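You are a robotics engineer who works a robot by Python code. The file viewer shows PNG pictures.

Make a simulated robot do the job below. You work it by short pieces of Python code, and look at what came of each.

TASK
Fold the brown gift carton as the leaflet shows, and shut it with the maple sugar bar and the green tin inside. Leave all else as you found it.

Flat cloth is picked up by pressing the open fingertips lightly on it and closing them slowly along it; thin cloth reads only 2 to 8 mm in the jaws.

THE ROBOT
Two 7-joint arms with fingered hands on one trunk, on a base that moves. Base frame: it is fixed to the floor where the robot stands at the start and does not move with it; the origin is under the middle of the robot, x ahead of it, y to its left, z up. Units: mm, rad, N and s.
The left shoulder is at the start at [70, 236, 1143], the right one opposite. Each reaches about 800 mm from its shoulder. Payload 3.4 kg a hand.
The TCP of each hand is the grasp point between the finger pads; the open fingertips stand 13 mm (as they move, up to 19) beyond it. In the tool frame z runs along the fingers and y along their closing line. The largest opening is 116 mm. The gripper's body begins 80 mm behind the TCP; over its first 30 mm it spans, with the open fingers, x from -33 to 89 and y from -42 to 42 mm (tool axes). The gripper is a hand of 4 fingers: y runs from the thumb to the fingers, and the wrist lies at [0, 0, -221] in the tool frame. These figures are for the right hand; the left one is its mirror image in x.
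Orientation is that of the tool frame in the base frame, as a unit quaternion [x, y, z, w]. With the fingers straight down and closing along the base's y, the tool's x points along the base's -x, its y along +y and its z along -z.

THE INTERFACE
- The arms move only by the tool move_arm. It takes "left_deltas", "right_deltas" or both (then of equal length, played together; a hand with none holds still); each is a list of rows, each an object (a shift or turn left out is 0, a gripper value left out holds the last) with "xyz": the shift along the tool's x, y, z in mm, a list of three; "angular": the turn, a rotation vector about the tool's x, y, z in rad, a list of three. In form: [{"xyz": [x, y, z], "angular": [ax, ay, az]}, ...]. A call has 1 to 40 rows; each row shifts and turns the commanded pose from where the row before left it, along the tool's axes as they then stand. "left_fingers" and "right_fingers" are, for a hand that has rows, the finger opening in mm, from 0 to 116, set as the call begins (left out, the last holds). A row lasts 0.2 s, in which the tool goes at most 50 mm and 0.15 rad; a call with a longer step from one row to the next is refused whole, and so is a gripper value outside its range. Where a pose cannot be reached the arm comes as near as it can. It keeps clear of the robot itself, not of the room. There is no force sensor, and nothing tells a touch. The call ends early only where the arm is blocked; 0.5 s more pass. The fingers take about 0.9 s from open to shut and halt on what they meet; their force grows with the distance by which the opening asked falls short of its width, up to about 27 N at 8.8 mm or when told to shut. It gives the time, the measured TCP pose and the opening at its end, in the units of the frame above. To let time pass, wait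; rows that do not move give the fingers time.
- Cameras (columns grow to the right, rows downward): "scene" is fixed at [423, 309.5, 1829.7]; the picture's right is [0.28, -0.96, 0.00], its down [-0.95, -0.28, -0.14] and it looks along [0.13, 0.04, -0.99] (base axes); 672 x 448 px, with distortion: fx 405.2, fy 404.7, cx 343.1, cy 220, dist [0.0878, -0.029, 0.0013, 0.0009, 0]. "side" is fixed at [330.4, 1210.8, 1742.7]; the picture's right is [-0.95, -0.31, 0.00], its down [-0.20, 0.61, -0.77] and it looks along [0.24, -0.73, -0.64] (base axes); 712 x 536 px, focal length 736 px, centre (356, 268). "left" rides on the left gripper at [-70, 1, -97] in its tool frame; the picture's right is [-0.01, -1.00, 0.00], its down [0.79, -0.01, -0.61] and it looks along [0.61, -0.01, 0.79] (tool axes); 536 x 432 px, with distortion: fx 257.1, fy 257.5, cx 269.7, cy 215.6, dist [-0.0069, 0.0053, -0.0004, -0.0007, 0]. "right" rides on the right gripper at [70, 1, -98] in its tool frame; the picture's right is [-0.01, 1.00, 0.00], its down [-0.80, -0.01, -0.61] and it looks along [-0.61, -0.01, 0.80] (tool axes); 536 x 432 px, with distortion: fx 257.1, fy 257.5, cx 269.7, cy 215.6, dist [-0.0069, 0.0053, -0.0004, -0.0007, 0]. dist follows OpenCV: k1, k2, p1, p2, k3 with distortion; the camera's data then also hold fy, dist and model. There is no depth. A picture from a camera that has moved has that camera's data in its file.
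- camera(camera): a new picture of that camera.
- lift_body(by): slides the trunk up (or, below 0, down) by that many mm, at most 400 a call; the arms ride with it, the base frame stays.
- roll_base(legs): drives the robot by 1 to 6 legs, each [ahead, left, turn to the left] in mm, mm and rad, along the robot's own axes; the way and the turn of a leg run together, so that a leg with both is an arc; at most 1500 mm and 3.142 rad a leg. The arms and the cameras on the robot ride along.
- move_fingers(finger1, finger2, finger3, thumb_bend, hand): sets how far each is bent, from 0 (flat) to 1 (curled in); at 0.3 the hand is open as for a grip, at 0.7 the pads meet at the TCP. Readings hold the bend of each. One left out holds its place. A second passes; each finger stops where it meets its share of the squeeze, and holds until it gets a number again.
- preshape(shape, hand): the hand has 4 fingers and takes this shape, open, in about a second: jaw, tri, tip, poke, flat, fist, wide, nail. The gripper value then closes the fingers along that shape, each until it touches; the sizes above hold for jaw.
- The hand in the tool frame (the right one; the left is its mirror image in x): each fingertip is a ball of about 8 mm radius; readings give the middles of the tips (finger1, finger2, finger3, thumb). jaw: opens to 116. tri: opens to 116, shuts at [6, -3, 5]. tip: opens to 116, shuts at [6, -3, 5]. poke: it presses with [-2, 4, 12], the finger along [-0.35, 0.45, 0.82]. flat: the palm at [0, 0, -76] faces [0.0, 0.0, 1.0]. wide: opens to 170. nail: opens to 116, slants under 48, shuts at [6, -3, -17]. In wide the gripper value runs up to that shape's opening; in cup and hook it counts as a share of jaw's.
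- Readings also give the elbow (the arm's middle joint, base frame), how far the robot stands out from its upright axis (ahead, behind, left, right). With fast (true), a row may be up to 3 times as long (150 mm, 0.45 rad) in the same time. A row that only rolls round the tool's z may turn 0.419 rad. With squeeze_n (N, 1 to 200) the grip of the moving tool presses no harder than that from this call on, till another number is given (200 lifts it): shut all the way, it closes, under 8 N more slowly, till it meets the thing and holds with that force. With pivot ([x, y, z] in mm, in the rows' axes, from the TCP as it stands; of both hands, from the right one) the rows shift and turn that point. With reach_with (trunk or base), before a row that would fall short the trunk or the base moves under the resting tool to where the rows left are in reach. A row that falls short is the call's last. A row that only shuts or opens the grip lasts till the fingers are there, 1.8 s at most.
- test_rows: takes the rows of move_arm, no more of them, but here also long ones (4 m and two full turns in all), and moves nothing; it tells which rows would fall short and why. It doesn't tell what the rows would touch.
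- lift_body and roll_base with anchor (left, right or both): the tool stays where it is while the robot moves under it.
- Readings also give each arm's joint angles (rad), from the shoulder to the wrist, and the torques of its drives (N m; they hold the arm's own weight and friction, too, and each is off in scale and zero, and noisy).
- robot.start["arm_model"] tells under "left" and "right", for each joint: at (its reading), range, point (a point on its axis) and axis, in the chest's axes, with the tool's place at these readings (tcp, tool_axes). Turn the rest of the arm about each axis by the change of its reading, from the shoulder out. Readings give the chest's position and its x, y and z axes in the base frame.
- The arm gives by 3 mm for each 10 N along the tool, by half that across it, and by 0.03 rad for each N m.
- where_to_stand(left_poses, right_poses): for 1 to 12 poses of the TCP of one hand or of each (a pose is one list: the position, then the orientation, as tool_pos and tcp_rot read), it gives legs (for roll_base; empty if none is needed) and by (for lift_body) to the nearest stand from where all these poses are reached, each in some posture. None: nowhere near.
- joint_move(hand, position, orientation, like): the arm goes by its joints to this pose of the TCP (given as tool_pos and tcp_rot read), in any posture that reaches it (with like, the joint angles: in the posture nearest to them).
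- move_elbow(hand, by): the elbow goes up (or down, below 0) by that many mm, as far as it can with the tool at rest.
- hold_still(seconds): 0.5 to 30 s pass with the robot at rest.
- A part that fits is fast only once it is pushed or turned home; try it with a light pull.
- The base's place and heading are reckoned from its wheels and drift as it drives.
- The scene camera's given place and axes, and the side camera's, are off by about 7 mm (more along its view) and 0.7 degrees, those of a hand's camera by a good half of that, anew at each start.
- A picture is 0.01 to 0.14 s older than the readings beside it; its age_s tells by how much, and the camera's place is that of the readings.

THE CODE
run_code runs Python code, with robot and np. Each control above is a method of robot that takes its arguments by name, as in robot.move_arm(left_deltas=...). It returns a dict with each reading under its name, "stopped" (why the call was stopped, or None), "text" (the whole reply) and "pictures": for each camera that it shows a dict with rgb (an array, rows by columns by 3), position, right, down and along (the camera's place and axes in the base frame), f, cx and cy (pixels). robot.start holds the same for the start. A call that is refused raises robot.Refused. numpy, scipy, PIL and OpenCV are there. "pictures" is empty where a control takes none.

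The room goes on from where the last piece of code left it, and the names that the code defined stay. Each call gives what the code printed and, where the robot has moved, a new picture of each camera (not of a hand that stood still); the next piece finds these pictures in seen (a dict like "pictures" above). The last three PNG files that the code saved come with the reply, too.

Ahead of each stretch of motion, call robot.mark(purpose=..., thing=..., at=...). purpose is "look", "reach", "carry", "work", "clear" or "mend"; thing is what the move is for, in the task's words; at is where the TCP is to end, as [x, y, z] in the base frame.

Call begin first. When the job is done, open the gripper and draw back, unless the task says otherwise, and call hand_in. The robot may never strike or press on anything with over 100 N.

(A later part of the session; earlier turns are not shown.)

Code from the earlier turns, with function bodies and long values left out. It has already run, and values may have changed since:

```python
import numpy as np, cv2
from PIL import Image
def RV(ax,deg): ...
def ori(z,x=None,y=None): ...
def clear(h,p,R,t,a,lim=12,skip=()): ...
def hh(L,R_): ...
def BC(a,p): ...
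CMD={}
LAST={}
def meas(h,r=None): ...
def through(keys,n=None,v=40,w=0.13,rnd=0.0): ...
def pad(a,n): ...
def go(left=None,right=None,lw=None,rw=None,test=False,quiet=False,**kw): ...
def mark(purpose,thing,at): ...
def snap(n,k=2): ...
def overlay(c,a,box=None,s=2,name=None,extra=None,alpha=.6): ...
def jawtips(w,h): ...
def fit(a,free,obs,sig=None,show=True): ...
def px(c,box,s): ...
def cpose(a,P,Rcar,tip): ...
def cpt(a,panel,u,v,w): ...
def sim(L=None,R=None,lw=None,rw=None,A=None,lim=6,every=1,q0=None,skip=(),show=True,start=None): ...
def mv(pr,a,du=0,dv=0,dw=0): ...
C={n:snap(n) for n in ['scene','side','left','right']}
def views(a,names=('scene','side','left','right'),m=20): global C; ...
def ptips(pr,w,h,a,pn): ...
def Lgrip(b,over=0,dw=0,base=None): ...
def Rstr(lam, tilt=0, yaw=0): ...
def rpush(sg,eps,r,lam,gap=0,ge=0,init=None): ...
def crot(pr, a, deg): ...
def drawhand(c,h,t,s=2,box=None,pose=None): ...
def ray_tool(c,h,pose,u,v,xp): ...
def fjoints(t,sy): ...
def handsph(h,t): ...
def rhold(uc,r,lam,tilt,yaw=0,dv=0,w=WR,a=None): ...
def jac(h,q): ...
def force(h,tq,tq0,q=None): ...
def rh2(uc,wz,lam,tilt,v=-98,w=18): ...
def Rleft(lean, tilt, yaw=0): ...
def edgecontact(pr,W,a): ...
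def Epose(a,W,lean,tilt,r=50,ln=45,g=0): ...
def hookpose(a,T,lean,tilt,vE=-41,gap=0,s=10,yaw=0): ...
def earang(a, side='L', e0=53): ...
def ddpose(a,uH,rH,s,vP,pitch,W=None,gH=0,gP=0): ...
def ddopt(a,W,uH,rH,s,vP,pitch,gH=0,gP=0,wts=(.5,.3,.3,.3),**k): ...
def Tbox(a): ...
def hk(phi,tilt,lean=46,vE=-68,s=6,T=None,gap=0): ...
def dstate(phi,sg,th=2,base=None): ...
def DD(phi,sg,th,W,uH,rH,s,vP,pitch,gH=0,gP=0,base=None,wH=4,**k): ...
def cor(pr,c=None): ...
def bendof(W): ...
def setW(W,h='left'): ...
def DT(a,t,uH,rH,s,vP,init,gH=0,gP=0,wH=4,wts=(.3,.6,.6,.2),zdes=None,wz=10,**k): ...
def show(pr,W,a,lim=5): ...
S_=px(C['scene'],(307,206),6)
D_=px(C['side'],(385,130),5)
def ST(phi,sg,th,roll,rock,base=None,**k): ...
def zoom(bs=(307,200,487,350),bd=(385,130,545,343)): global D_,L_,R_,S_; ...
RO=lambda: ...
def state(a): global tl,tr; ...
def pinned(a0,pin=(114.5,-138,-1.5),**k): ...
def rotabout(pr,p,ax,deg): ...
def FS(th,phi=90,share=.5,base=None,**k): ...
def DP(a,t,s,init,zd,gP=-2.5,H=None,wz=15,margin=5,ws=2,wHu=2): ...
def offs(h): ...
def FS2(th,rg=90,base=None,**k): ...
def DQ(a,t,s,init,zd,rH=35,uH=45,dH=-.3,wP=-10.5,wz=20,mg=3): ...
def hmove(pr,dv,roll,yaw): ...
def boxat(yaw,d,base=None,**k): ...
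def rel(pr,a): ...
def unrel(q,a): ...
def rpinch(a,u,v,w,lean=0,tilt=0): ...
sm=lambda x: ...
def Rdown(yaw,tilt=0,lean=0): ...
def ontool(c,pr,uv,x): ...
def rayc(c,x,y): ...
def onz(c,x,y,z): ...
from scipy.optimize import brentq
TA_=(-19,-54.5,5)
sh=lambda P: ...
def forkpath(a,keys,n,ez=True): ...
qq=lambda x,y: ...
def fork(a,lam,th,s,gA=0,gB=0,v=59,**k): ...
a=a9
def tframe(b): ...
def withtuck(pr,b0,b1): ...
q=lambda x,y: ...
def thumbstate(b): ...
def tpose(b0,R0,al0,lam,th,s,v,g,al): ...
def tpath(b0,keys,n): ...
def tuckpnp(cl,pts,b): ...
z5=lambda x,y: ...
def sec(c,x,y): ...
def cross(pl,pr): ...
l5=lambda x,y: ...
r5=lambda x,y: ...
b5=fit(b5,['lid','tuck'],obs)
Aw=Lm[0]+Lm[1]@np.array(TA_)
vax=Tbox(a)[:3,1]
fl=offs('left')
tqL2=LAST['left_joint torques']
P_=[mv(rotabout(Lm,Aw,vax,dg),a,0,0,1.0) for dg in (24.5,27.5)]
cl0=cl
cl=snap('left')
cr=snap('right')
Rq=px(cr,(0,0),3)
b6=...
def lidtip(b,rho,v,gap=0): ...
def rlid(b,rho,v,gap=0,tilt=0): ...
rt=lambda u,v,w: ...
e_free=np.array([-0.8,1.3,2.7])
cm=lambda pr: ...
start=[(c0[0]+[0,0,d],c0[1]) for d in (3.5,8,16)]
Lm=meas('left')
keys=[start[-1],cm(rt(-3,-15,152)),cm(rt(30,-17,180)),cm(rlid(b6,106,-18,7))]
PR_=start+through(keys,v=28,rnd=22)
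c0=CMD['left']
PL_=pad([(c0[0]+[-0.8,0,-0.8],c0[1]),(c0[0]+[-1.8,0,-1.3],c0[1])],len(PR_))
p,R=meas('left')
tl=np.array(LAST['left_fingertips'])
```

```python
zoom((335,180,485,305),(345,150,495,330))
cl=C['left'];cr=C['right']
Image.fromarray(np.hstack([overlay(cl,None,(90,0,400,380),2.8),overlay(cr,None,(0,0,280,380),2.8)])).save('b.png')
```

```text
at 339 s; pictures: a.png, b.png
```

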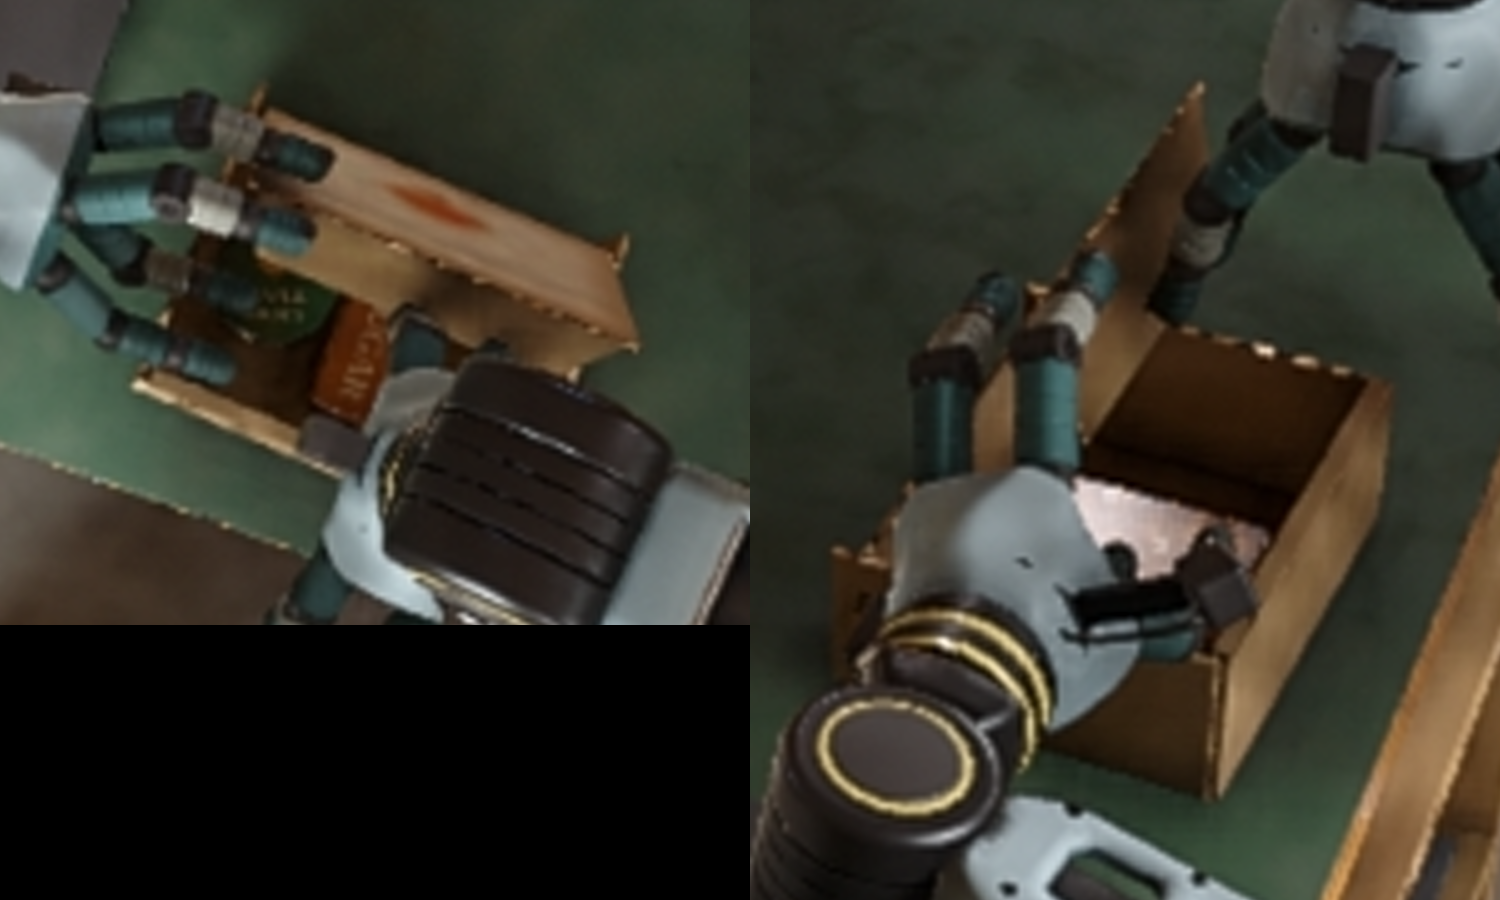

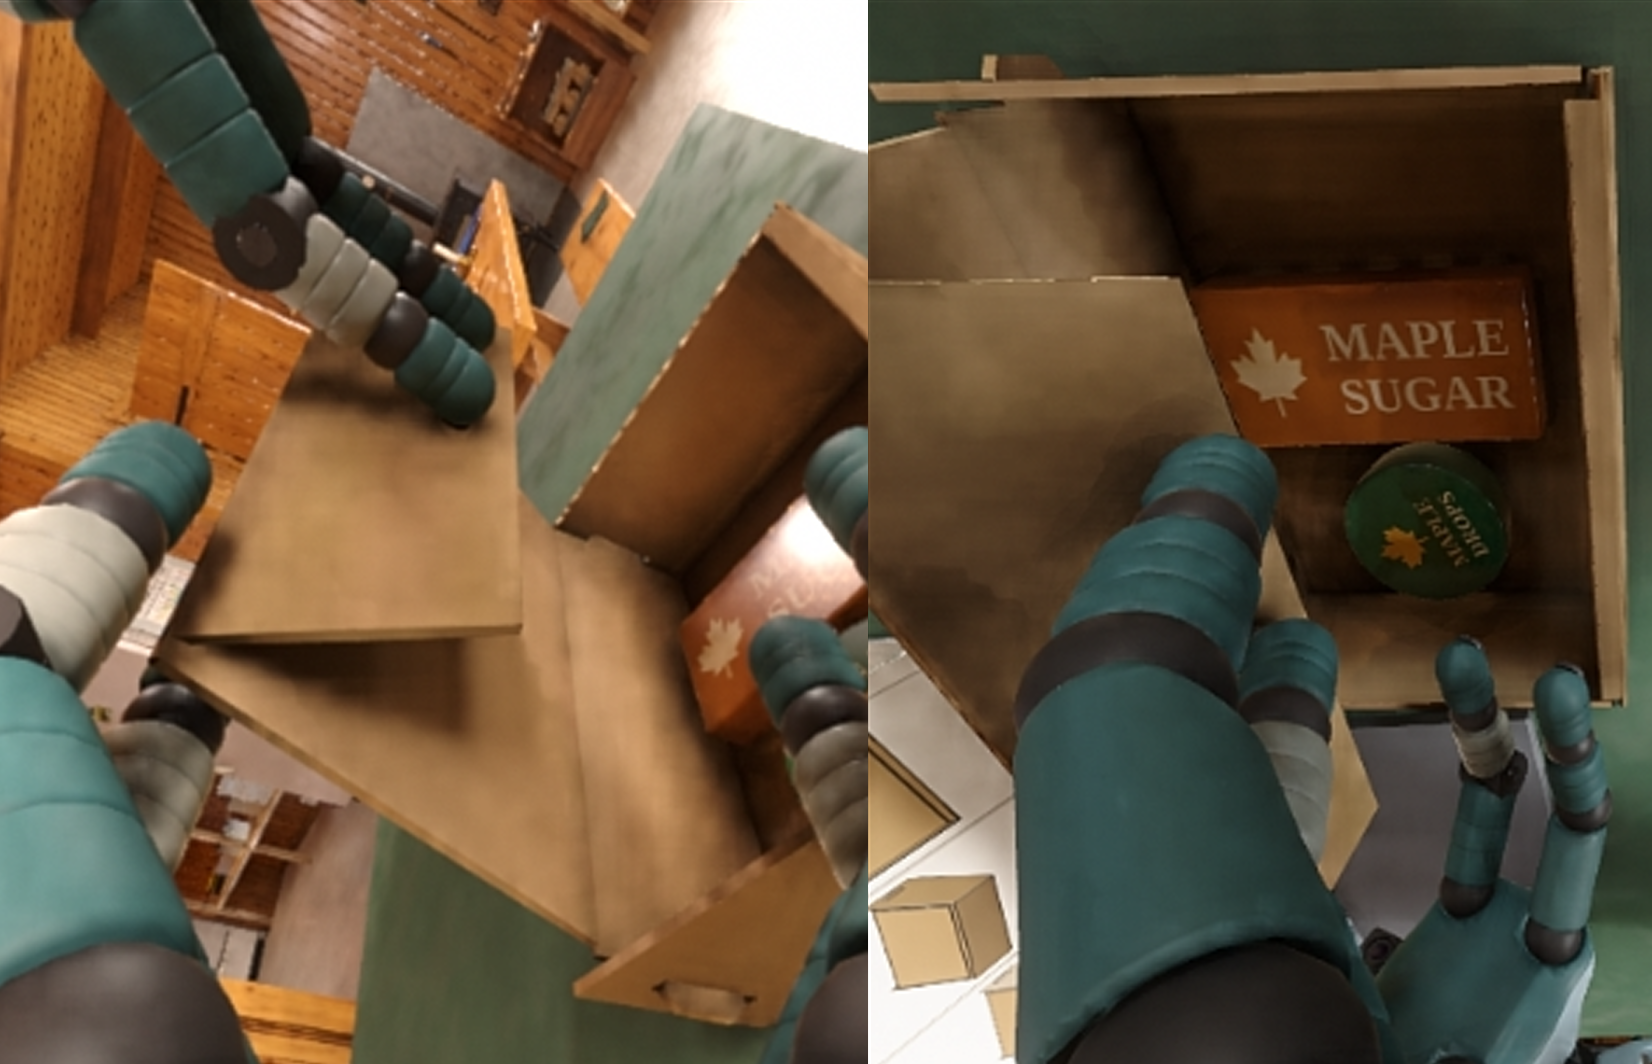

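```python
Lq=px(cl,(90,0),2.8);Rq=px(cr,(-868/2.8,0),2.8)
obs=[Lq(('tuck',372,66,-3),521,624),Lq(('tuck',372,66,0),521,634),Lq(('tuck',318,77,-3),172,637),Lq(('lid',317.5,83,-3),148,660),Lq(('lid',195,83,-3),590,955),Lq(('sL',145,150,-3),574,994),Lq(('front',-65,-88.5,-3),783,203),
Rq(('tuck',372,-66,-3),1180,278),Rq(('tuck',372,66,-3),1379,805),Rq(('front',-65,-88.5,-3),1614,67),Rq(('front',-65,88.5,-3),1626,703),Rq(('sR',145,-150,-3),869,84),
S_(('lid',317.5,-83,-1.5),638,347),S_(('sL',145,150,-1.5),265,84),S_(('sR',145,-150,-1.5),628,235),S_(('front',-65,88.5,-1.5),133,386),
D_(('lid',317.5,-83,-1.5),1203,83),D_(('sL',145,150,-1.5),833,548),D_(('front',-2,88.5,-3),1219,798)]
b7=fit(dict(b6,lid=25,tuck=115),['x','y','yaw','lid','tuck','back'],obs)
tl=np.array(LAST['left_fingertips']);tr=np.array(LAST['right_fingertips'])
print(clear('left',*meas('left'),tl,b7,14),clear('right',*meas('right'),tr,b7,14))
print('L on lid',ptips(meas('left'),tl,'left',b7,'lid').tolist(),'L on tuck',ptips(meas('left'),tl,'left',b7,'tuck').tolist(),'R on tuck',ptips(meas('right'),tr,'right',b7,'tuck')[2:].tolist())
print(cpt(b7,'tuck',372,0,-3),cpt(b7,'lid',317.5,0,-3))
p,R=meas('left');print([BC(b7,p+R@t).round(1).tolist() for t in tl])
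p,R=meas('right');print([BC(b7,p+R@t).round(1).tolist() for t in tr])
```

```text
{'x': '469.4+-0.6', 'y': '184.0+-0.7', 'yaw': '-7.2+-0.1', 'lid': '28.7+-0.9', 'tuck': '136.1+-0.9', 'back': '87.5+-0.7'} cam shifts [ 2.7 -0.4 -2.3 -0.5 -0.8  0.2 -0.2  0.4 -0.1  0.1 -0.1  0.2]
[(('tuck', 372, 66, -3), [-0.0, -0.4]), (('tuck', 372, 66, 0), [-1.2, 0.5]), (('tuck', 318, 77, -3), [-0.1, -2.5]), (('lid', 317.5, 83, -3), [2.2, 5.5]), (('lid', 195, 83, -3), [-0.2, -0.5]), (('sL', 145, 150, -3), [-0.3, 1.9]), (('front', -65, -88.5, -3), [1.2, -1.5]), (('tuck', 372, -66, -3), [0.1, -1.9]), (('tuck', 372, 66, -3), [0.1, 0.3]), (('front', -65, -88.5, -3), [-0.4, 0.8]), (('front', -65, 88.5, -3), [1.7, -0.6]), (('sR', 145, -150, -3), [-0.2, 0.4]), (('lid', 317.5, -83, -1.5), [0.6, 0.5]), (('sL', 145, 150, -1.5), [-0.1, -0.4]), (('sR', 145, -150, -1.5), [0.3, -0.1]), (('front', -65, 88.5, -1.5), [0.8, -0.4]), (('lid', 317.5, -83, -1.5), [-0.2, 0.0]), (('sL', 145, 150, -1.5), [-0.0, -0.0]), (('front', -2, 88.5, -3), [0.4, 1.6])]
['lid:f2m 3.0(out)', 'tuck:f2m 8.2(in)', 'sL:f3m -2.4(out)'] ['tuck:f4t 1.2(out)']
L on lid [[334.5, 58.6, 8.0], [304.5, 61.3, -14.7], [240.3, 62.1, 71.7], [268.4, 59.6, 94.9]] L on tuck [[312.3, 58.6, -18.9], [318.2, 61.3, 18.3], [424.4, 62.1, 0.5], [420.2, 59.6, -35.7]] R on tuck [[358.2, 0.5, -12.6], [358.0, -35.5, -11.2]]
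[ 60.6   0.  122.3] [ 80.9   0.  173.6]
[[63.6, 58.6, 184.0], [97.2, 61.3, 167.1], [48.1, 62.1, 71.4], [14.9, 59.6, 86.2]]
[[-75.4, -36.4, 137.9], [-74.3, 1.5, 138.7], [55.6, 0.5, 138.4], [57.0, -35.5, 138.1]]
at 339 s; pictures: none, as the robot has not moved
```

```python
a=dict(b7)
rt=lambda u,v,w:cpose(a,(u,v,w),ori((0,0,-1),y=(-1,0,0)),(0,-66,5))
fr=offs('right')
PRm=through([meas('right'),rt(28,-15,134),rt(4,-13,120),rt(1,-13,82)],v=16,rnd=14)
print(len(PRm));Lm=meas('left')
sim(L=[Lm]*len(PRm),R=PRm,lw=93,rw=116,A=dict(a,tuck=88),lim=8,skip=('sL','lid'))
print([hh((*Lm,jawtips(93,'left')),(p,R,jawtips(116,'right')))[0] for p,R in PRm])
mark('mend','hold on the carton (front ridge)',PRm[-1][0])
r=go(right=[fr(p) for p in PRm])
tqR0=LAST['right_joint torques']
views(dict(a,tuck=88))
```

```text
7
 0 L q[0.5 0.5 -0.3 1.4 2.1 -1.4 -0.9] ['tuck:f1t 6.9(out)'] R q[1.8 0.2 -1.7 1.7 -1.3 1.5 1.5] ['tuck:f3m -9.0(out)']
 1 L q[0.5 0.5 -0.3 1.4 2.1 -1.4 -0.9] ['tuck:f1t 6.9(out)'] R q[1.8 0.2 -1.7 1.7 -1.3 1.5 1.6] ['tuck:f4m -9.1(in)']
 2 L q[0.5 0.5 -0.3 1.4 2.1 -1.4 -0.9] ['tuck:f1t 6.9(out)'] R q[1.8 0.2 -1.7 1.8 -1.4 1.5 1.6] ['tuck:f3m 3.6(out)']
 3 L q[0.5 0.5 -0.3 1.4 2.1 -1.4 -0.9] ['tuck:f1t 6.9(out)'] R q[1.8 0.2 -1.7 1.8 -1.4 1.5 1.7] []
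 4 L q[0.5 0.5 -0.3 1.4 2.1 -1.4 -0.9] ['tuck:f1t 6.9(out)'] R q[1.8 0.2 -1.7 1.8 -1.4 1.4 1.7] []
 5 L q[0.5 0.5 -0.3 1.4 2.1 -1.4 -0.9] ['tuck:f1t 6.9(out)'] R q[1.8 0.2 -1.7 1.8 -1.4 1.4 1.7] []
 6 L q[0.5 0.5 -0.3 1.4 2.1 -1.4 -0.9] ['tuck:f1t 6.9(out)'] R q[1.7 0.2 -1.7 1.8 -1.4 1.4 1.7] []
[45.5, 52.1, 52.5, 45.6, 41.2, 38.9, 39.2]
t 341.5 stopped None
left [532.4 241.8 988.7] err (array([-2.86, -1.13,  2.57]), array([ 0.24, -0.42, -0.28])) w 93.1 q [0.476, 0.531, -0.347, 1.435, 2.126, -1.412, -0.92] tq [5.43, 4.55, 0.69, 2.26, -1.44, -0.96, 0.15] 
   tips [[-19.0, 54.9, 5.2], [18.7, 55.2, 5.4], [18.0, -53.8, 5.1], [-17.7, -54.3, 5.0]] bend [0.38, 0.38, 0.38, 0.38] elbow [245.5, 515.4, 969.5]
right [403.6 180.  947.3] err (array([0.37, 1.38, 2.3 ]), array([ 0.15, -0.17, -0.03])) w 114.3 q [1.744, 0.23, -1.73, 1.848, -1.44, 1.407, 1.719] tq [11.8, 0.24, 7.68, -0.53, -0.09, 0.05, 0.02] 
   tips [[18.9, 66.4, 4.9], [-19.0, 65.5, 4.1], [-18.9, -66.5, 4.8], [17.9, -66.0, 4.0]] bend [0.3, 0.3, 0.3, 0.31] elbow [379.5, -118.7, 1215.5]
scene (341, 176, 483, 308) 5.493
side (341, 147, 493, 330) 4.262
at 341 s; pictures: scene, right, side, a.png, b.png
```

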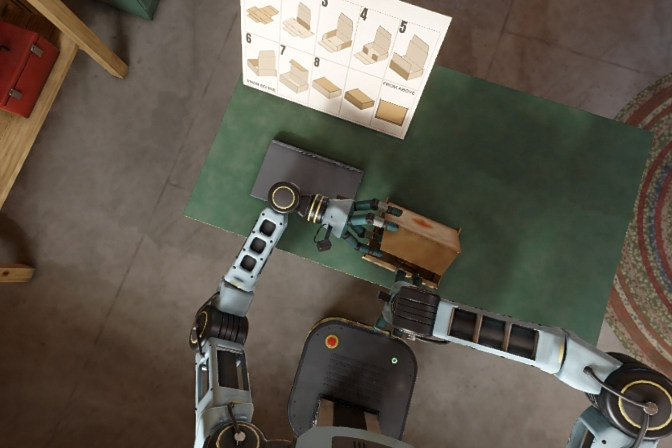

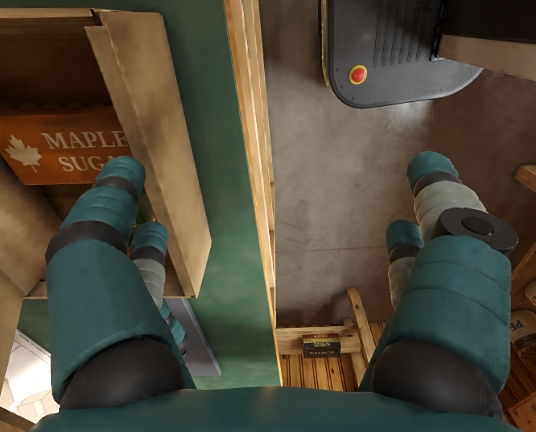

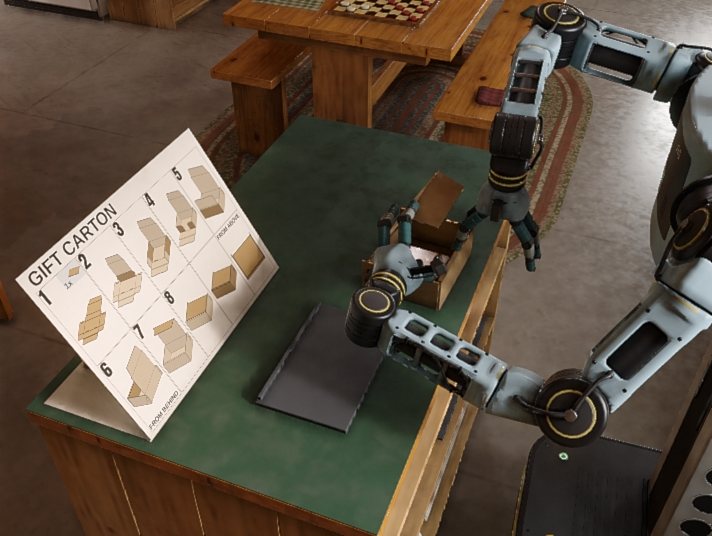

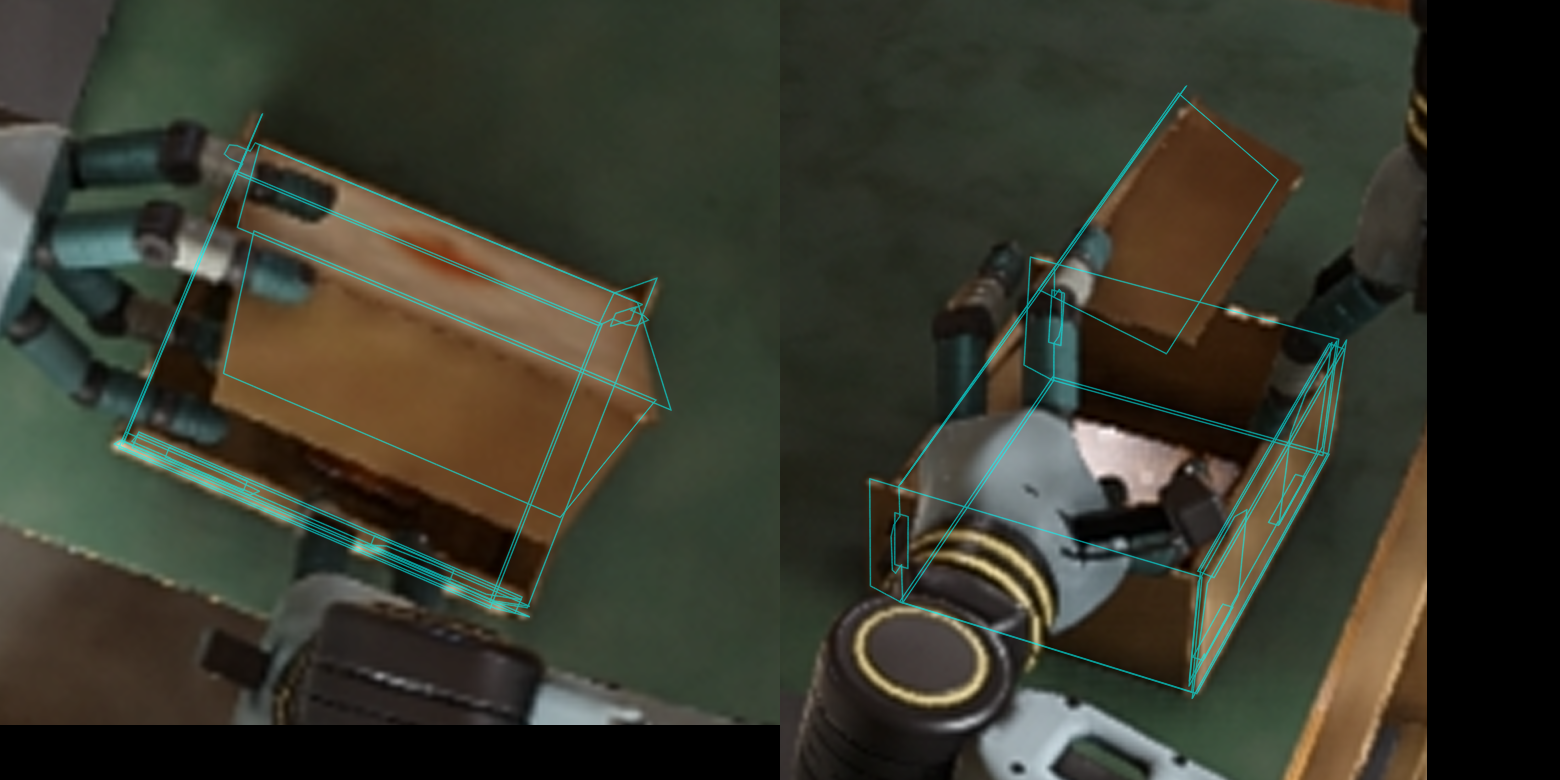

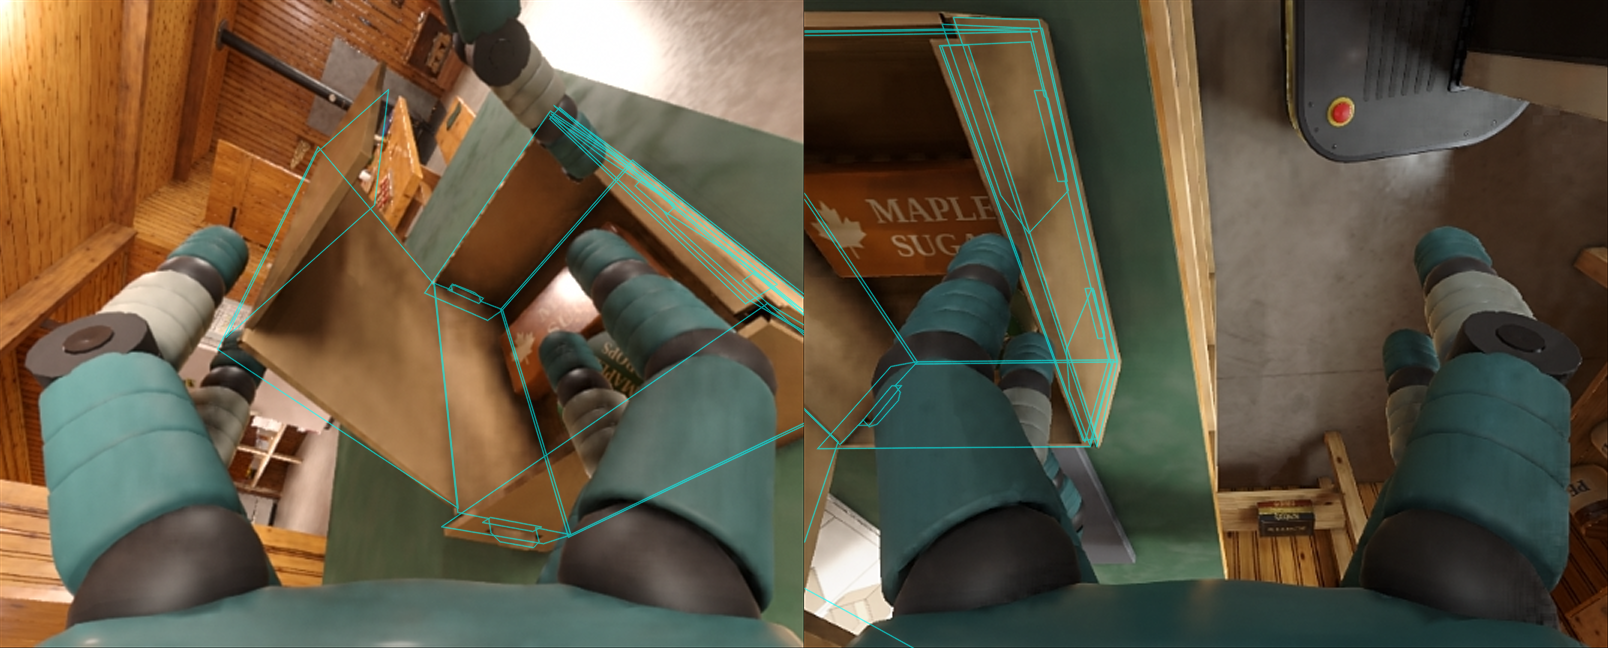

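```python
zoom((335,180,485,305),(345,150,495,330))
cl=C['left'];cr=C['right']
Image.fromarray(overlay(cl,None,(100,20,330,380),3.6)).save('b.png')
```

```text
at 341 s; pictures: a.png, b.png
```

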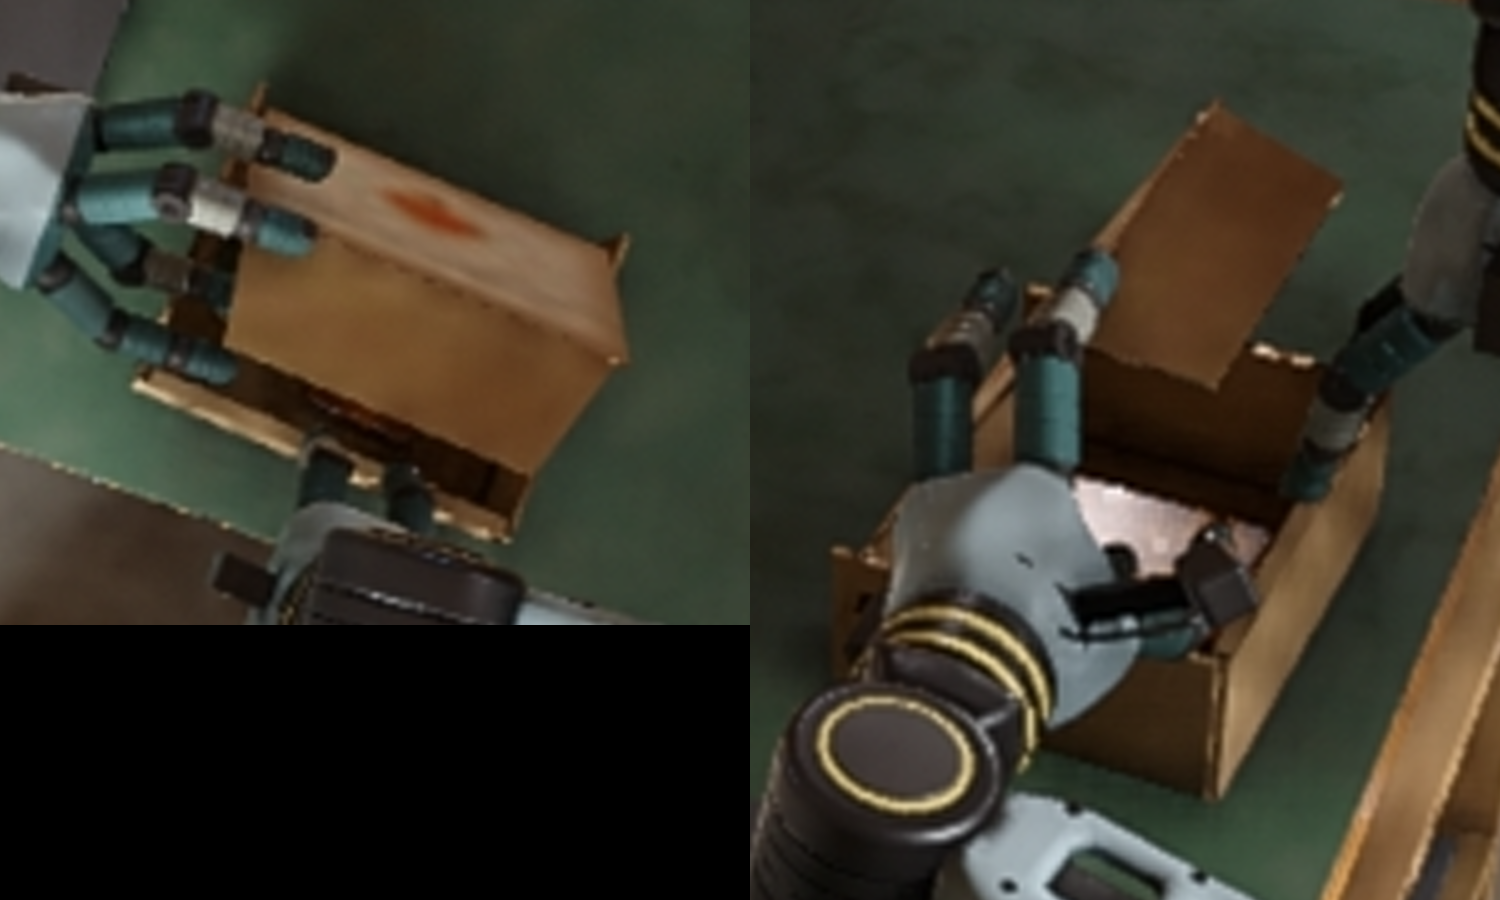

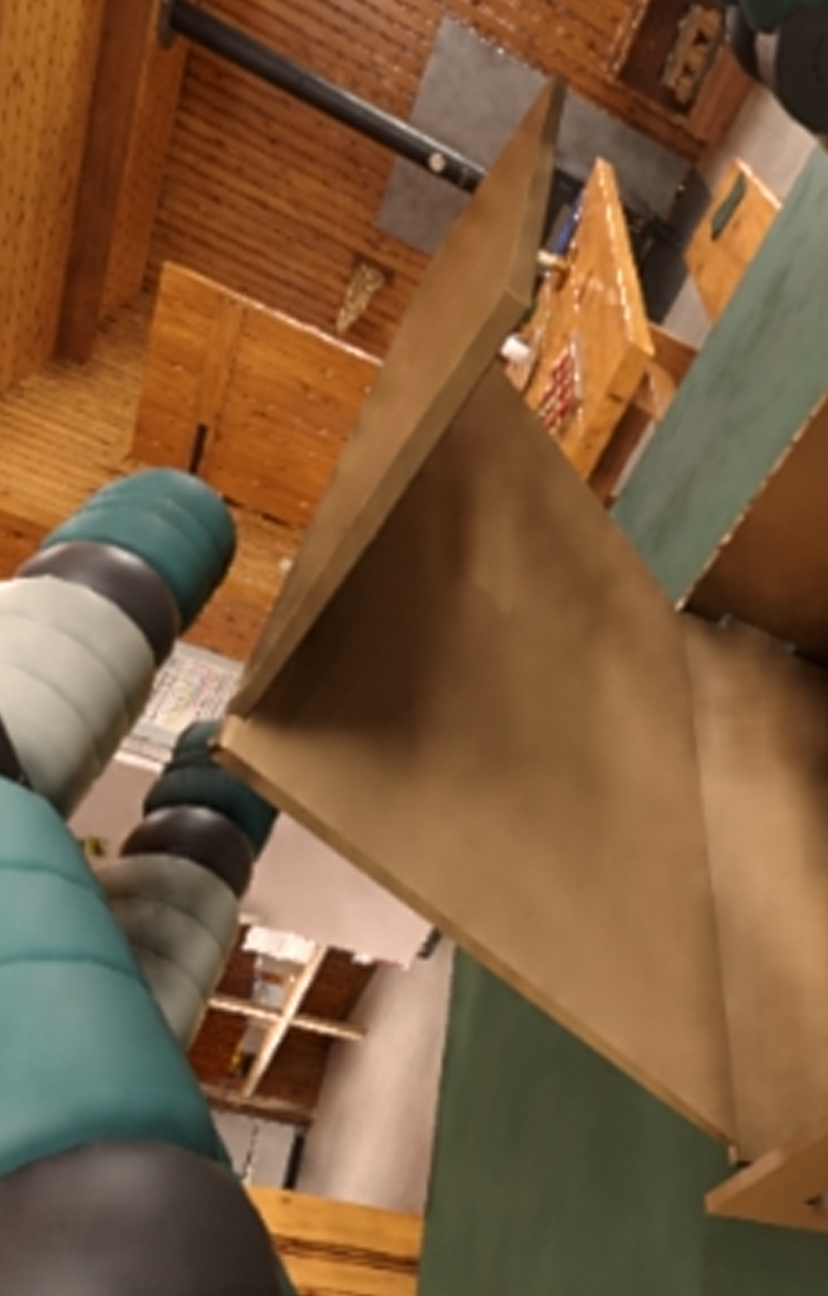

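```python
Lq=px(cl,(100,20),3.6)
obs=[Lq(('tuck',372,66,-3),508,291),Lq(('tuck',372,66,0),529,307),Lq(('tuck',372,-66,-3),555,75),Lq(('lid',317.5,83,-3),213,755),Lq(('lid',195,83,-3),733,1160),Lq(('sL',145,150,-3),706,1210),
S_(('lid',317.5,-83,-1.5),628,362),S_(('tuck',372,66,-3),225,341),S_(('tuck',372,-66,-3),530,472),S_(('sL',145,150,-1.5),265,84),S_(('sR',145,-150,-1.5),628,235),S_(('front',-65,88.5,-1.5),133,386),S_(('front',-65,-88.5,-1.5),511,541),
D_(('lid',317.5,-83,-1.5),1217,99),D_(('tuck',372,-66,-1.5),1343,190),D_(('tuck',372,66,-1.5),1216,390),D_(('sL',145,150,-1.5),833,548),D_(('front',-2,88.5,-3),1219,798)]
b8=fit(dict(a,lid=33,tuck=75),['x','y','yaw','lid','tuck','back'],obs)
tl=np.array(LAST['left_fingertips']);print(clear('left',*meas('left'),tl,b8,14))
```

```text
{'x': '469.6+-0.7', 'y': '184.1+-0.7', 'yaw': '-6.8+-0.2', 'lid': '33.7+-1.8', 'tuck': '72.2+-0.7', 'back': '86.6+-1.3'} cam shifts [ 0.7 -1.2 -1.6 -0.1  0.2 -0.1 -0.  -0.1  0. ]
[(('tuck', 372, 66, -3), [-0.4, -0.9]), (('tuck', 372, 66, 0), [1.0, 0.6]), (('tuck', 372, -66, -3), [0.3, -0.2]), (('lid', 317.5, 83, -3), [-0.2, 0.5]), (('lid', 195, 83, -3), [-2.2, -1.9]), (('sL', 145, 150, -3), [0.2, 0.3]), (('lid', 317.5, -83, -1.5), [0.6, 0.2]), (('tuck', 372, 66, -3), [-0.3, 0.3]), (('tuck', 372, -66, -3), [1.0, 0.3]), (('sL', 145, 150, -1.5), [-0.6, -0.4]), (('sR', 145, -150, -1.5), [0.1, -0.7]), (('front', -65, 88.5, -1.5), [0.8, -0.3]), (('front', -65, -88.5, -1.5), [-0.2, 0.3]), (('lid', 317.5, -83, -1.5), [-0.1, -0.1]), (('tuck', 372, -66, -1.5), [-0.3, -1.3]), (('tuck', 372, 66, -1.5), [-0.2, -0.2]), (('sL', 145, 150, -1.5), [-0.0, 0.6]), (('front', -2, 88.5, -3), [0.7, 1.8])]
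['lid:f1t 8.5(out)', 'tuck:f1t 7.9(out)', 'sL:f3m -2.4(out)']
at 341 s; pictures: none, as the robot has not moved
```

```python
a=dict(b8,back=87.2,lid=33.1,yaw=-7.1)
q=lambda x,y:(x,y)
Image.fromarray(np.hstack([overlay(cr,None,(65,0,175,70),7),overlay(cr,None,(130,245,240,315),7)])).save('b.png')
def jpose(a,lam,th,s,gA,gB,W,inner,v=54,tilt=0,info=False):
    b=dict(a,lid=lam,tuck=th)
    A_=cpt(b,'tuck',317.5+s,v,(8+gA) if inner else (-11-gA))
    fB=lambda d:cpt(b,'lid',317.5-d,v,-11-gB)
    d0=(cpt(b,'lid',317.5,v,0)-A_)@(cpt(b,'lid',318.5,v,0)-cpt(b,'lid',317.5,v,0))
    d=brentq(lambda d:np.linalg.norm(fB(d)-A_)-(W+16),d0,150)
    y=(fB(d)-A_)/(W+16);R=RV((1,0,0),tilt)@ori((0,-1,0),y=y);pr=cpose(a,A_,R,(19,-(W/2+8),5))
    return (pr,b,d,A_,fB(d),R) if info else pr
WR_=42
RHOLD=rt(1,-13,71)
for k in [(33,72,37,7,6),(33,72,38,0,0),(28,50,38,0,0),(24,25,38,0,0),(22,0,38,0,0),(20,-25,38,0,0)]:
    pr,b,d,A_,B_,R=jpose(a,*k,WR_,True,info=True)
    print(k,'d',round(d,1),'A',A_.round(0),'B',B_.round(0),'y',round(np.degrees(np.arctan2(R[2,1],R[0,1]))),'tip',cpt(b,'tuck',372,0,-3).round(0))
    sim(L=[pr],R=[RHOLD],lw=WR_,rw=116,A=b,lim=12,skip=('front','ridge','inner','eR'))
```

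```text
(33, 72, 37, 7, 6) d 19.8 A [ 39.  54. 146.] B [ 96.  54. 160.] y 14 tip [ 18.   0. 160.]
 0 L q[0.6 0.6 -0.5 1.4 2.3 -1.4 -0.1] ['lid:f2t 7.0(out)', 'tuck:f3m 6.3(in)'] R q[1.7 0.2 -1.8 1.8 -1.5 1.4 1.7] []
(33, 72, 38, 0, 0) d 28.4 A [ 37.  54. 152.] B [ 95.  54. 149.] y -3 tip [ 18.   0. 160.]
 0 L q[0.7 0.6 -0.5 1.4 2.3 -1.4 0.2] ['lid:f2t 1.0(out)', 'tuck:f3m -3.2(in)'] R q[1.7 0.2 -1.8 1.8 -1.5 1.4 1.7] []
(28, 50, 38, 0, 0) d 19.5 A [ 43.  54. 175.] B [ 99.  54. 160.] y -15 tip [ 30.   0. 190.]
 0 L q[0.7 0.6 -0.6 1.3 2.3 -1.4 0.4] ['lid:f2t 1.0(out)', 'tuck:f3m -0.9(in)'] R q[1.7 0.2 -1.8 1.8 -1.5 1.4 1.7] []
(24, 25, 38, 0, 0) d 16.3 A [ 56.  54. 197.] B [105.  54. 165.] y -33 tip [ 52.   0. 216.]
 0 L q[0.8 0.6 -0.6 1.3 2.4 -1.4 0.7] ['lid:f2t 1.0(out)', 'tuck:f3t 0.0(in)'] R q[1.7 0.2 -1.8 1.8 -1.5 1.4 1.7] []
(22, 0, 38, 0, 0) d 16.8 A [ 72.  54. 211.] B [108.  54. 166.] y -52 tip [ 77.   0. 231.]
 0 L q[0.9 0.6 -0.7 1.2 2.4 -1.4 1.0] ['lid:f2t 1.0(out)', 'tuck:f3t 0.0(in)'] R q[1.7 0.2 -1.8 1.8 -1.5 1.4 1.7] []
(20, -25, 38, 0, 0) d 19.7 A [ 94.  54. 219.] B [113.  54. 164.] y -71 tip [107.   0. 234.]
 0 L q[0.9 0.5 -0.7 1.0 2.4 -1.5 1.3] ['lid:f2m -0.1(out)', 'tuck:f3t 0.0(in)'] R q[1.7 0.2 -1.8 1.8 -1.5 1.4 1.7] []
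at 341 s; pictures: b.png
```

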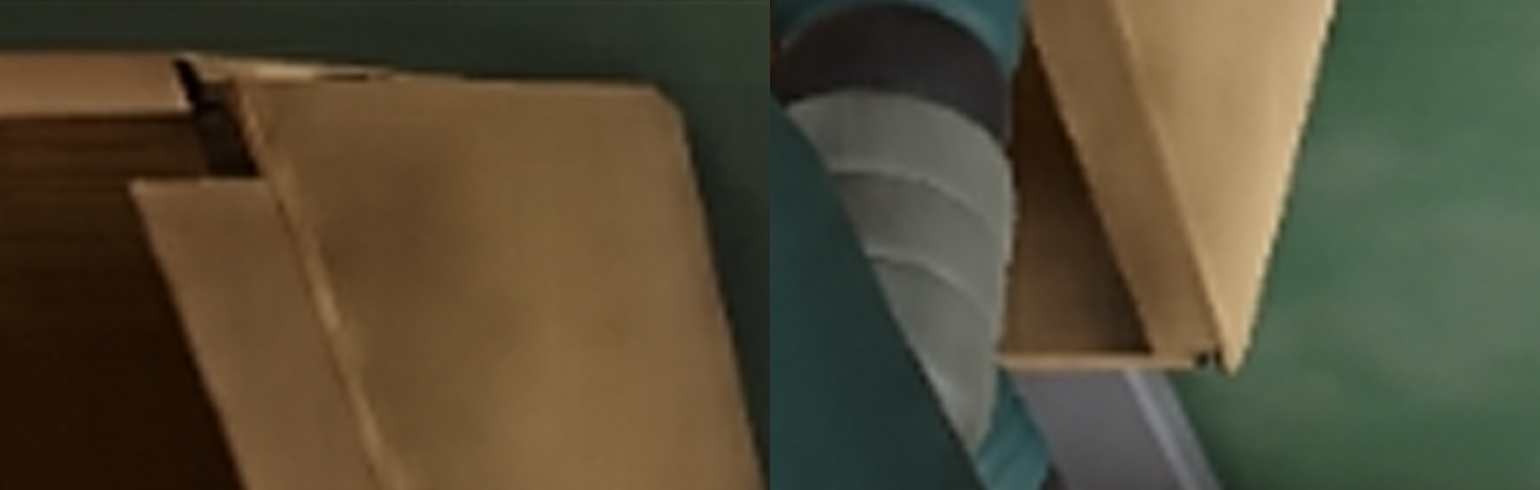

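```python
q=lambda x,y:(65+x/7,y/7) if x<770 else (130+(x-770)/7,245+y/7)
E=np.array([BC(a,onz(cr,*q(x,y),861.5+64.3)) for x,y in [(130,182),(268,178),(1152,352),(1216,348)]]);print(E.round(1))
p,R=meas('right');print([BC(a,p+R@np.array(t)).round(1).tolist() for t in [(-19,-66,5),(19,-66,5)]])
uo=np.interp(-13,[E[1,1],E[3,1]],[E[1,0],E[3,0]]);print('outer edge',uo)
fr=offs('right');ur=uo+2.6
PR_=[fr(rt(ur,-13,w_)) for w_ in (77,72.5,69,66.5,65.5)]
c0=CMD['left']
PL_=[c0,c0,mv(c0,a,0,0,4),mv(c0,a,0,0,9),mv(c0,a,0,8,12),mv(c0,a,0,26,13),mv(c0,a,0,44,14),mv(c0,a,0,54,16)]
PR_=pad(PR_,len(PL_))
fm=lambda pr:(pr[0]+meas('left')[0]-c0[0]-[0,0,2.5],pr[1])
sim(L=[fm(p) for p in PL_[3:]],lw=93,A=a,lim=12)
mark('mend','tuck flap of the lid',PL_[-1][0])
r=go(left=PL_,right=PR_)
p,R=meas('right');tr=np.array(LAST['right_fingertips'])
print(force('right',LAST['right_joint torques'],tqR0),[BC(a,p+R@t).round(1).tolist() for t in tr[2:]])
views(a)
```

```text
[[  3.8 -84.5  64.3]
 [ -3.6 -84.5  64.3]
 [  3.7  82.   64.3]
 [ -3.5  81.4  64.3]]
[[1.1, 6.8, 80.8], [1.0, -31.2, 80.6]]
outer edge -3.5647412047775267
 0 L q[0.5 0.5 -0.3 1.4 2.1 -1.4 -0.9] ['sL:f3m 3.3(out)']
 1 L q[0.5 0.5 -0.3 1.4 2.1 -1.4 -0.9] ['sL:f3m 5.8(in)']
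 2 L q[0.5 0.6 -0.3 1.4 2.2 -1.5 -0.9] ['sL:f3d 8.4(out)']
 3 L q[0.5 0.6 -0.3 1.4 2.2 -1.5 -0.9] []
 4 L q[0.5 0.6 -0.3 1.3 2.2 -1.5 -0.9] []
t 343.8 stopped None
left [ 538.1  296.3 1001.8] err (array([-3.84, -0.21, -0.33]), array([ 0.17, -0.09, -0.26])) w 93.9 q [0.504, 0.607, -0.297, 1.361, 2.197, -1.517, -0.934] tq [11.73, 4.5, 4.06, 5.46, 0.85, -0.04, 0.09] 
   tips [[-19.0, 54.9, 5.2], [18.7, 55.2, 5.4], [18.1, -55.3, 4.5], [-17.7, -54.3, 5.0]] bend [0.38, 0.38, 0.37, 0.38] elbow [245.7, 534.1, 987.4]
right [401.4 178.9 933.1] err (array([0.27, 0.8 , 3.4 ]), array([-0.18, -0.31, -0.15])) w 115.7 q [1.724, 0.222, -1.758, 1.861, -1.477, 1.386, 1.74] tq [11.57, 0.11, 6.96, -0.3, 0.23, 0.28, 0.0] 
   tips [[18.9, 66.4, 4.9], [-19.0, 65.5, 4.1], [-18.9, -66.5, 4.8], [17.8, -66.2, 4.9]] bend [0.3, 0.3, 0.3, 0.23] elbow [380.9, -120.7, 1208.5]
(array([-0.8, -1. , -0.6]), array([-28.,  97.,  17.]), array([ 0.3, -0.1, -0.2, -0.1,  0. , -0. , -0. ])) [[-0.4, 5.2, 66.9], [-0.8, -31.5, 67.0]]
scene (341, 176, 481, 308) 5.571
side (341, 150, 493, 330) 4.333
at 344 s; pictures: scene, right, left, side, a.png, b.png
```

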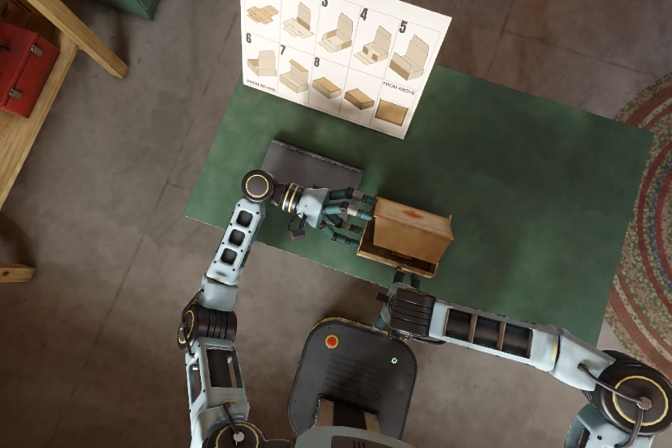

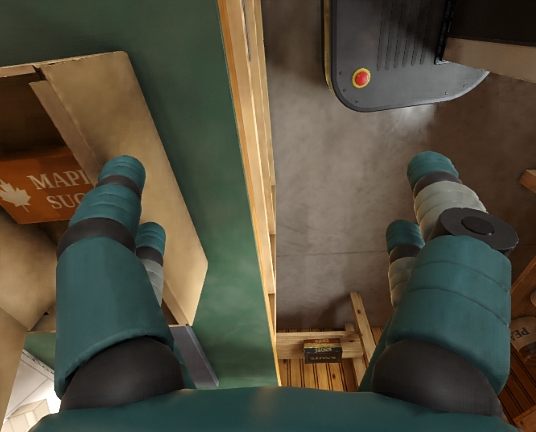

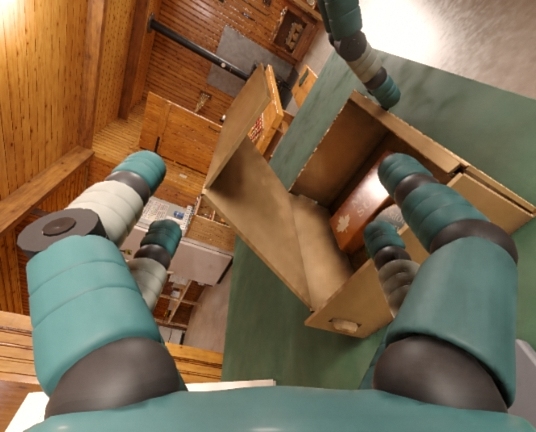

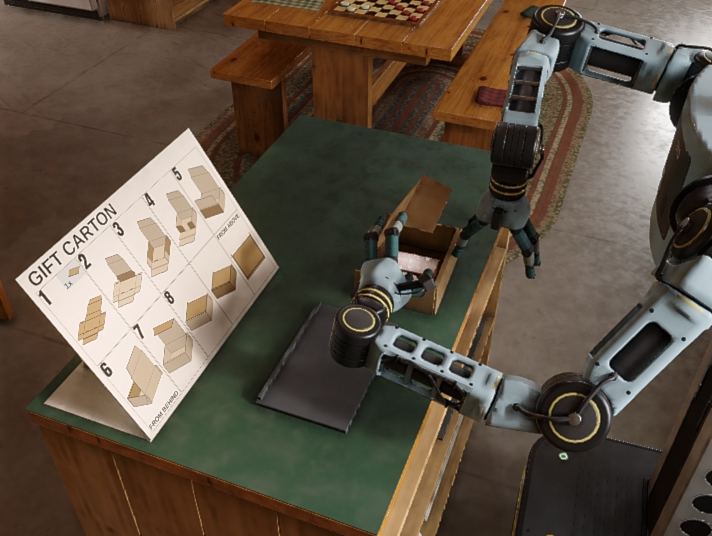

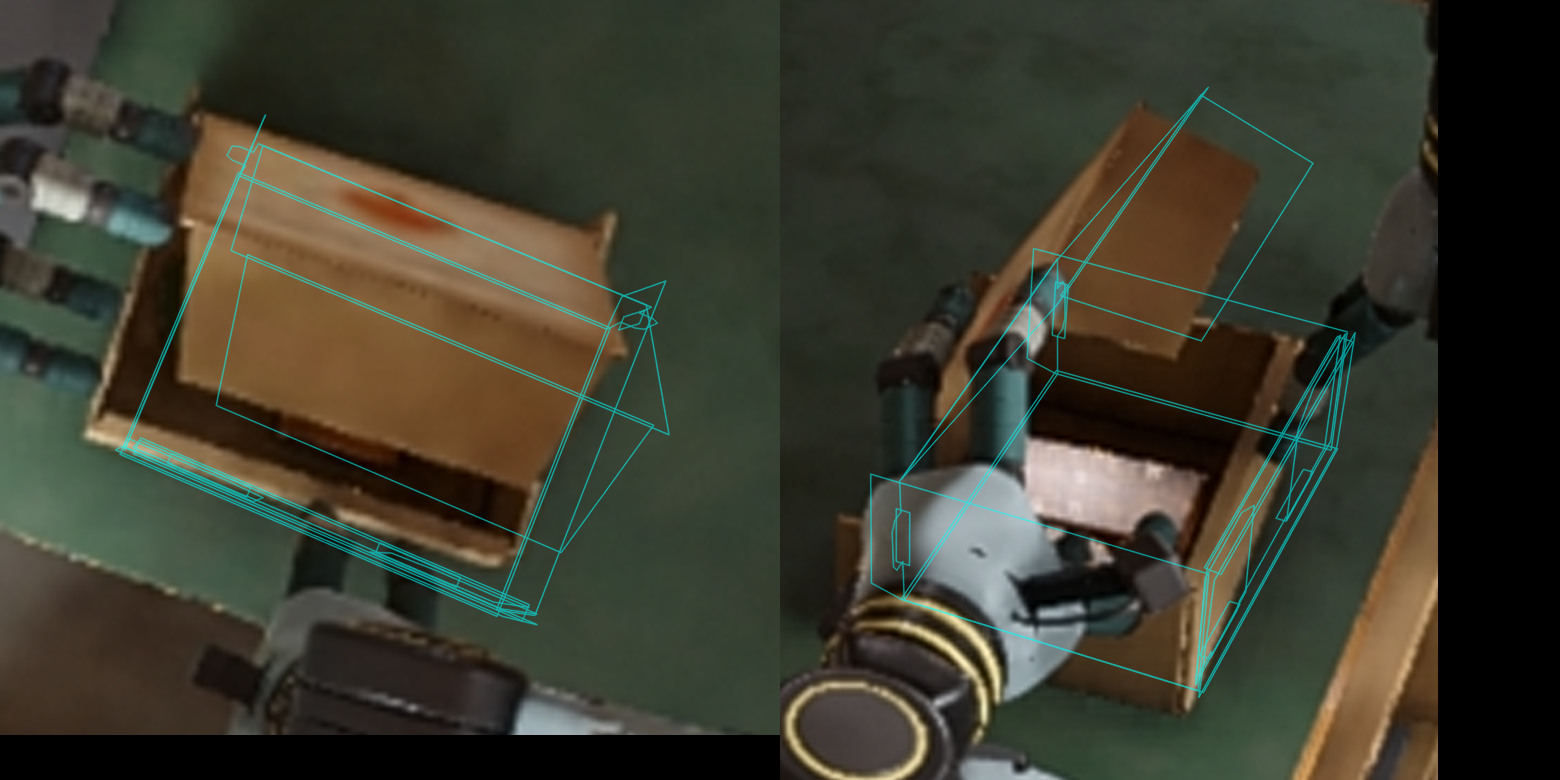

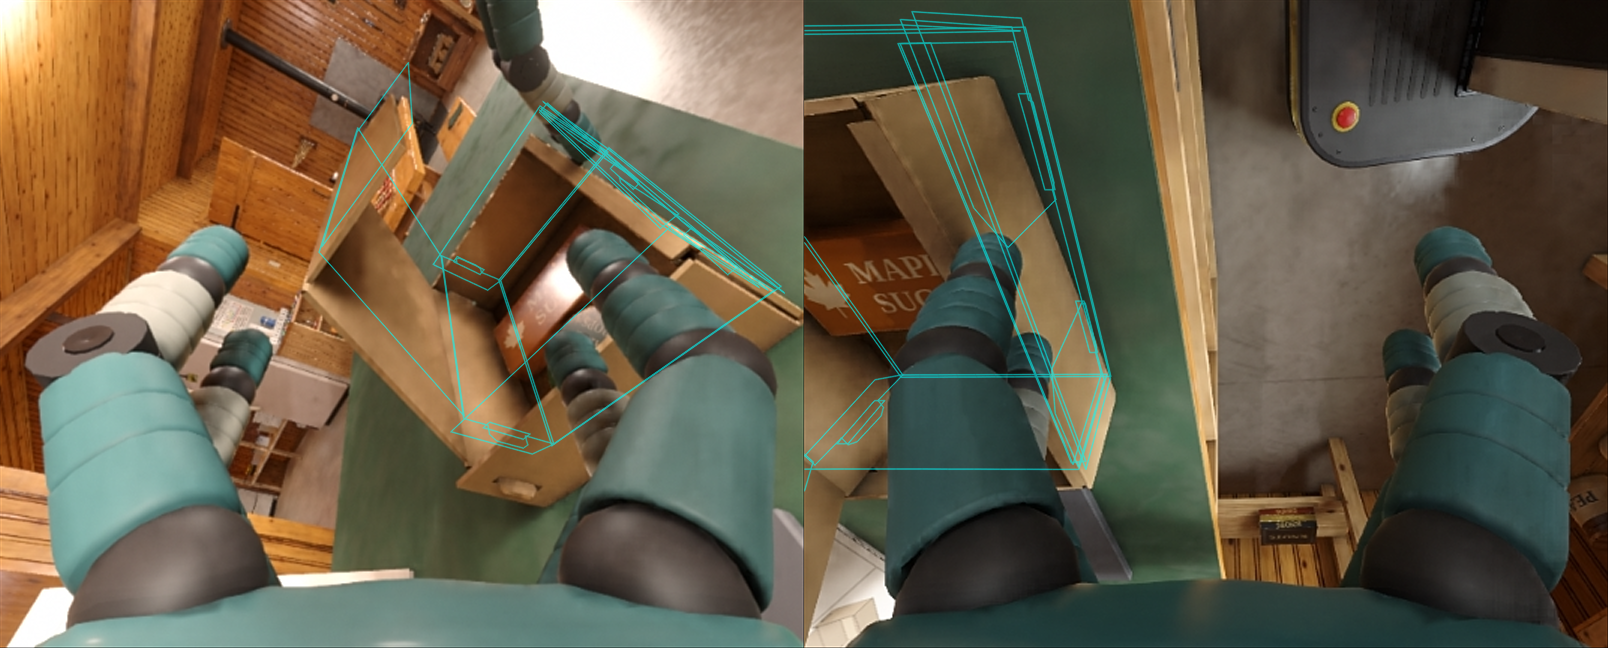

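```python
zoom((330,180,480,305),(340,150,490,335))
cl=C['left'];cr=C['right']
Image.fromarray(np.hstack([overlay(cl,None,(190,50,536,350),2.8),overlay(cr,None,(0,40,230,340),2.8)])).save('b.png')
```

```text
at 344 s; pictures: a.png, b.png
```

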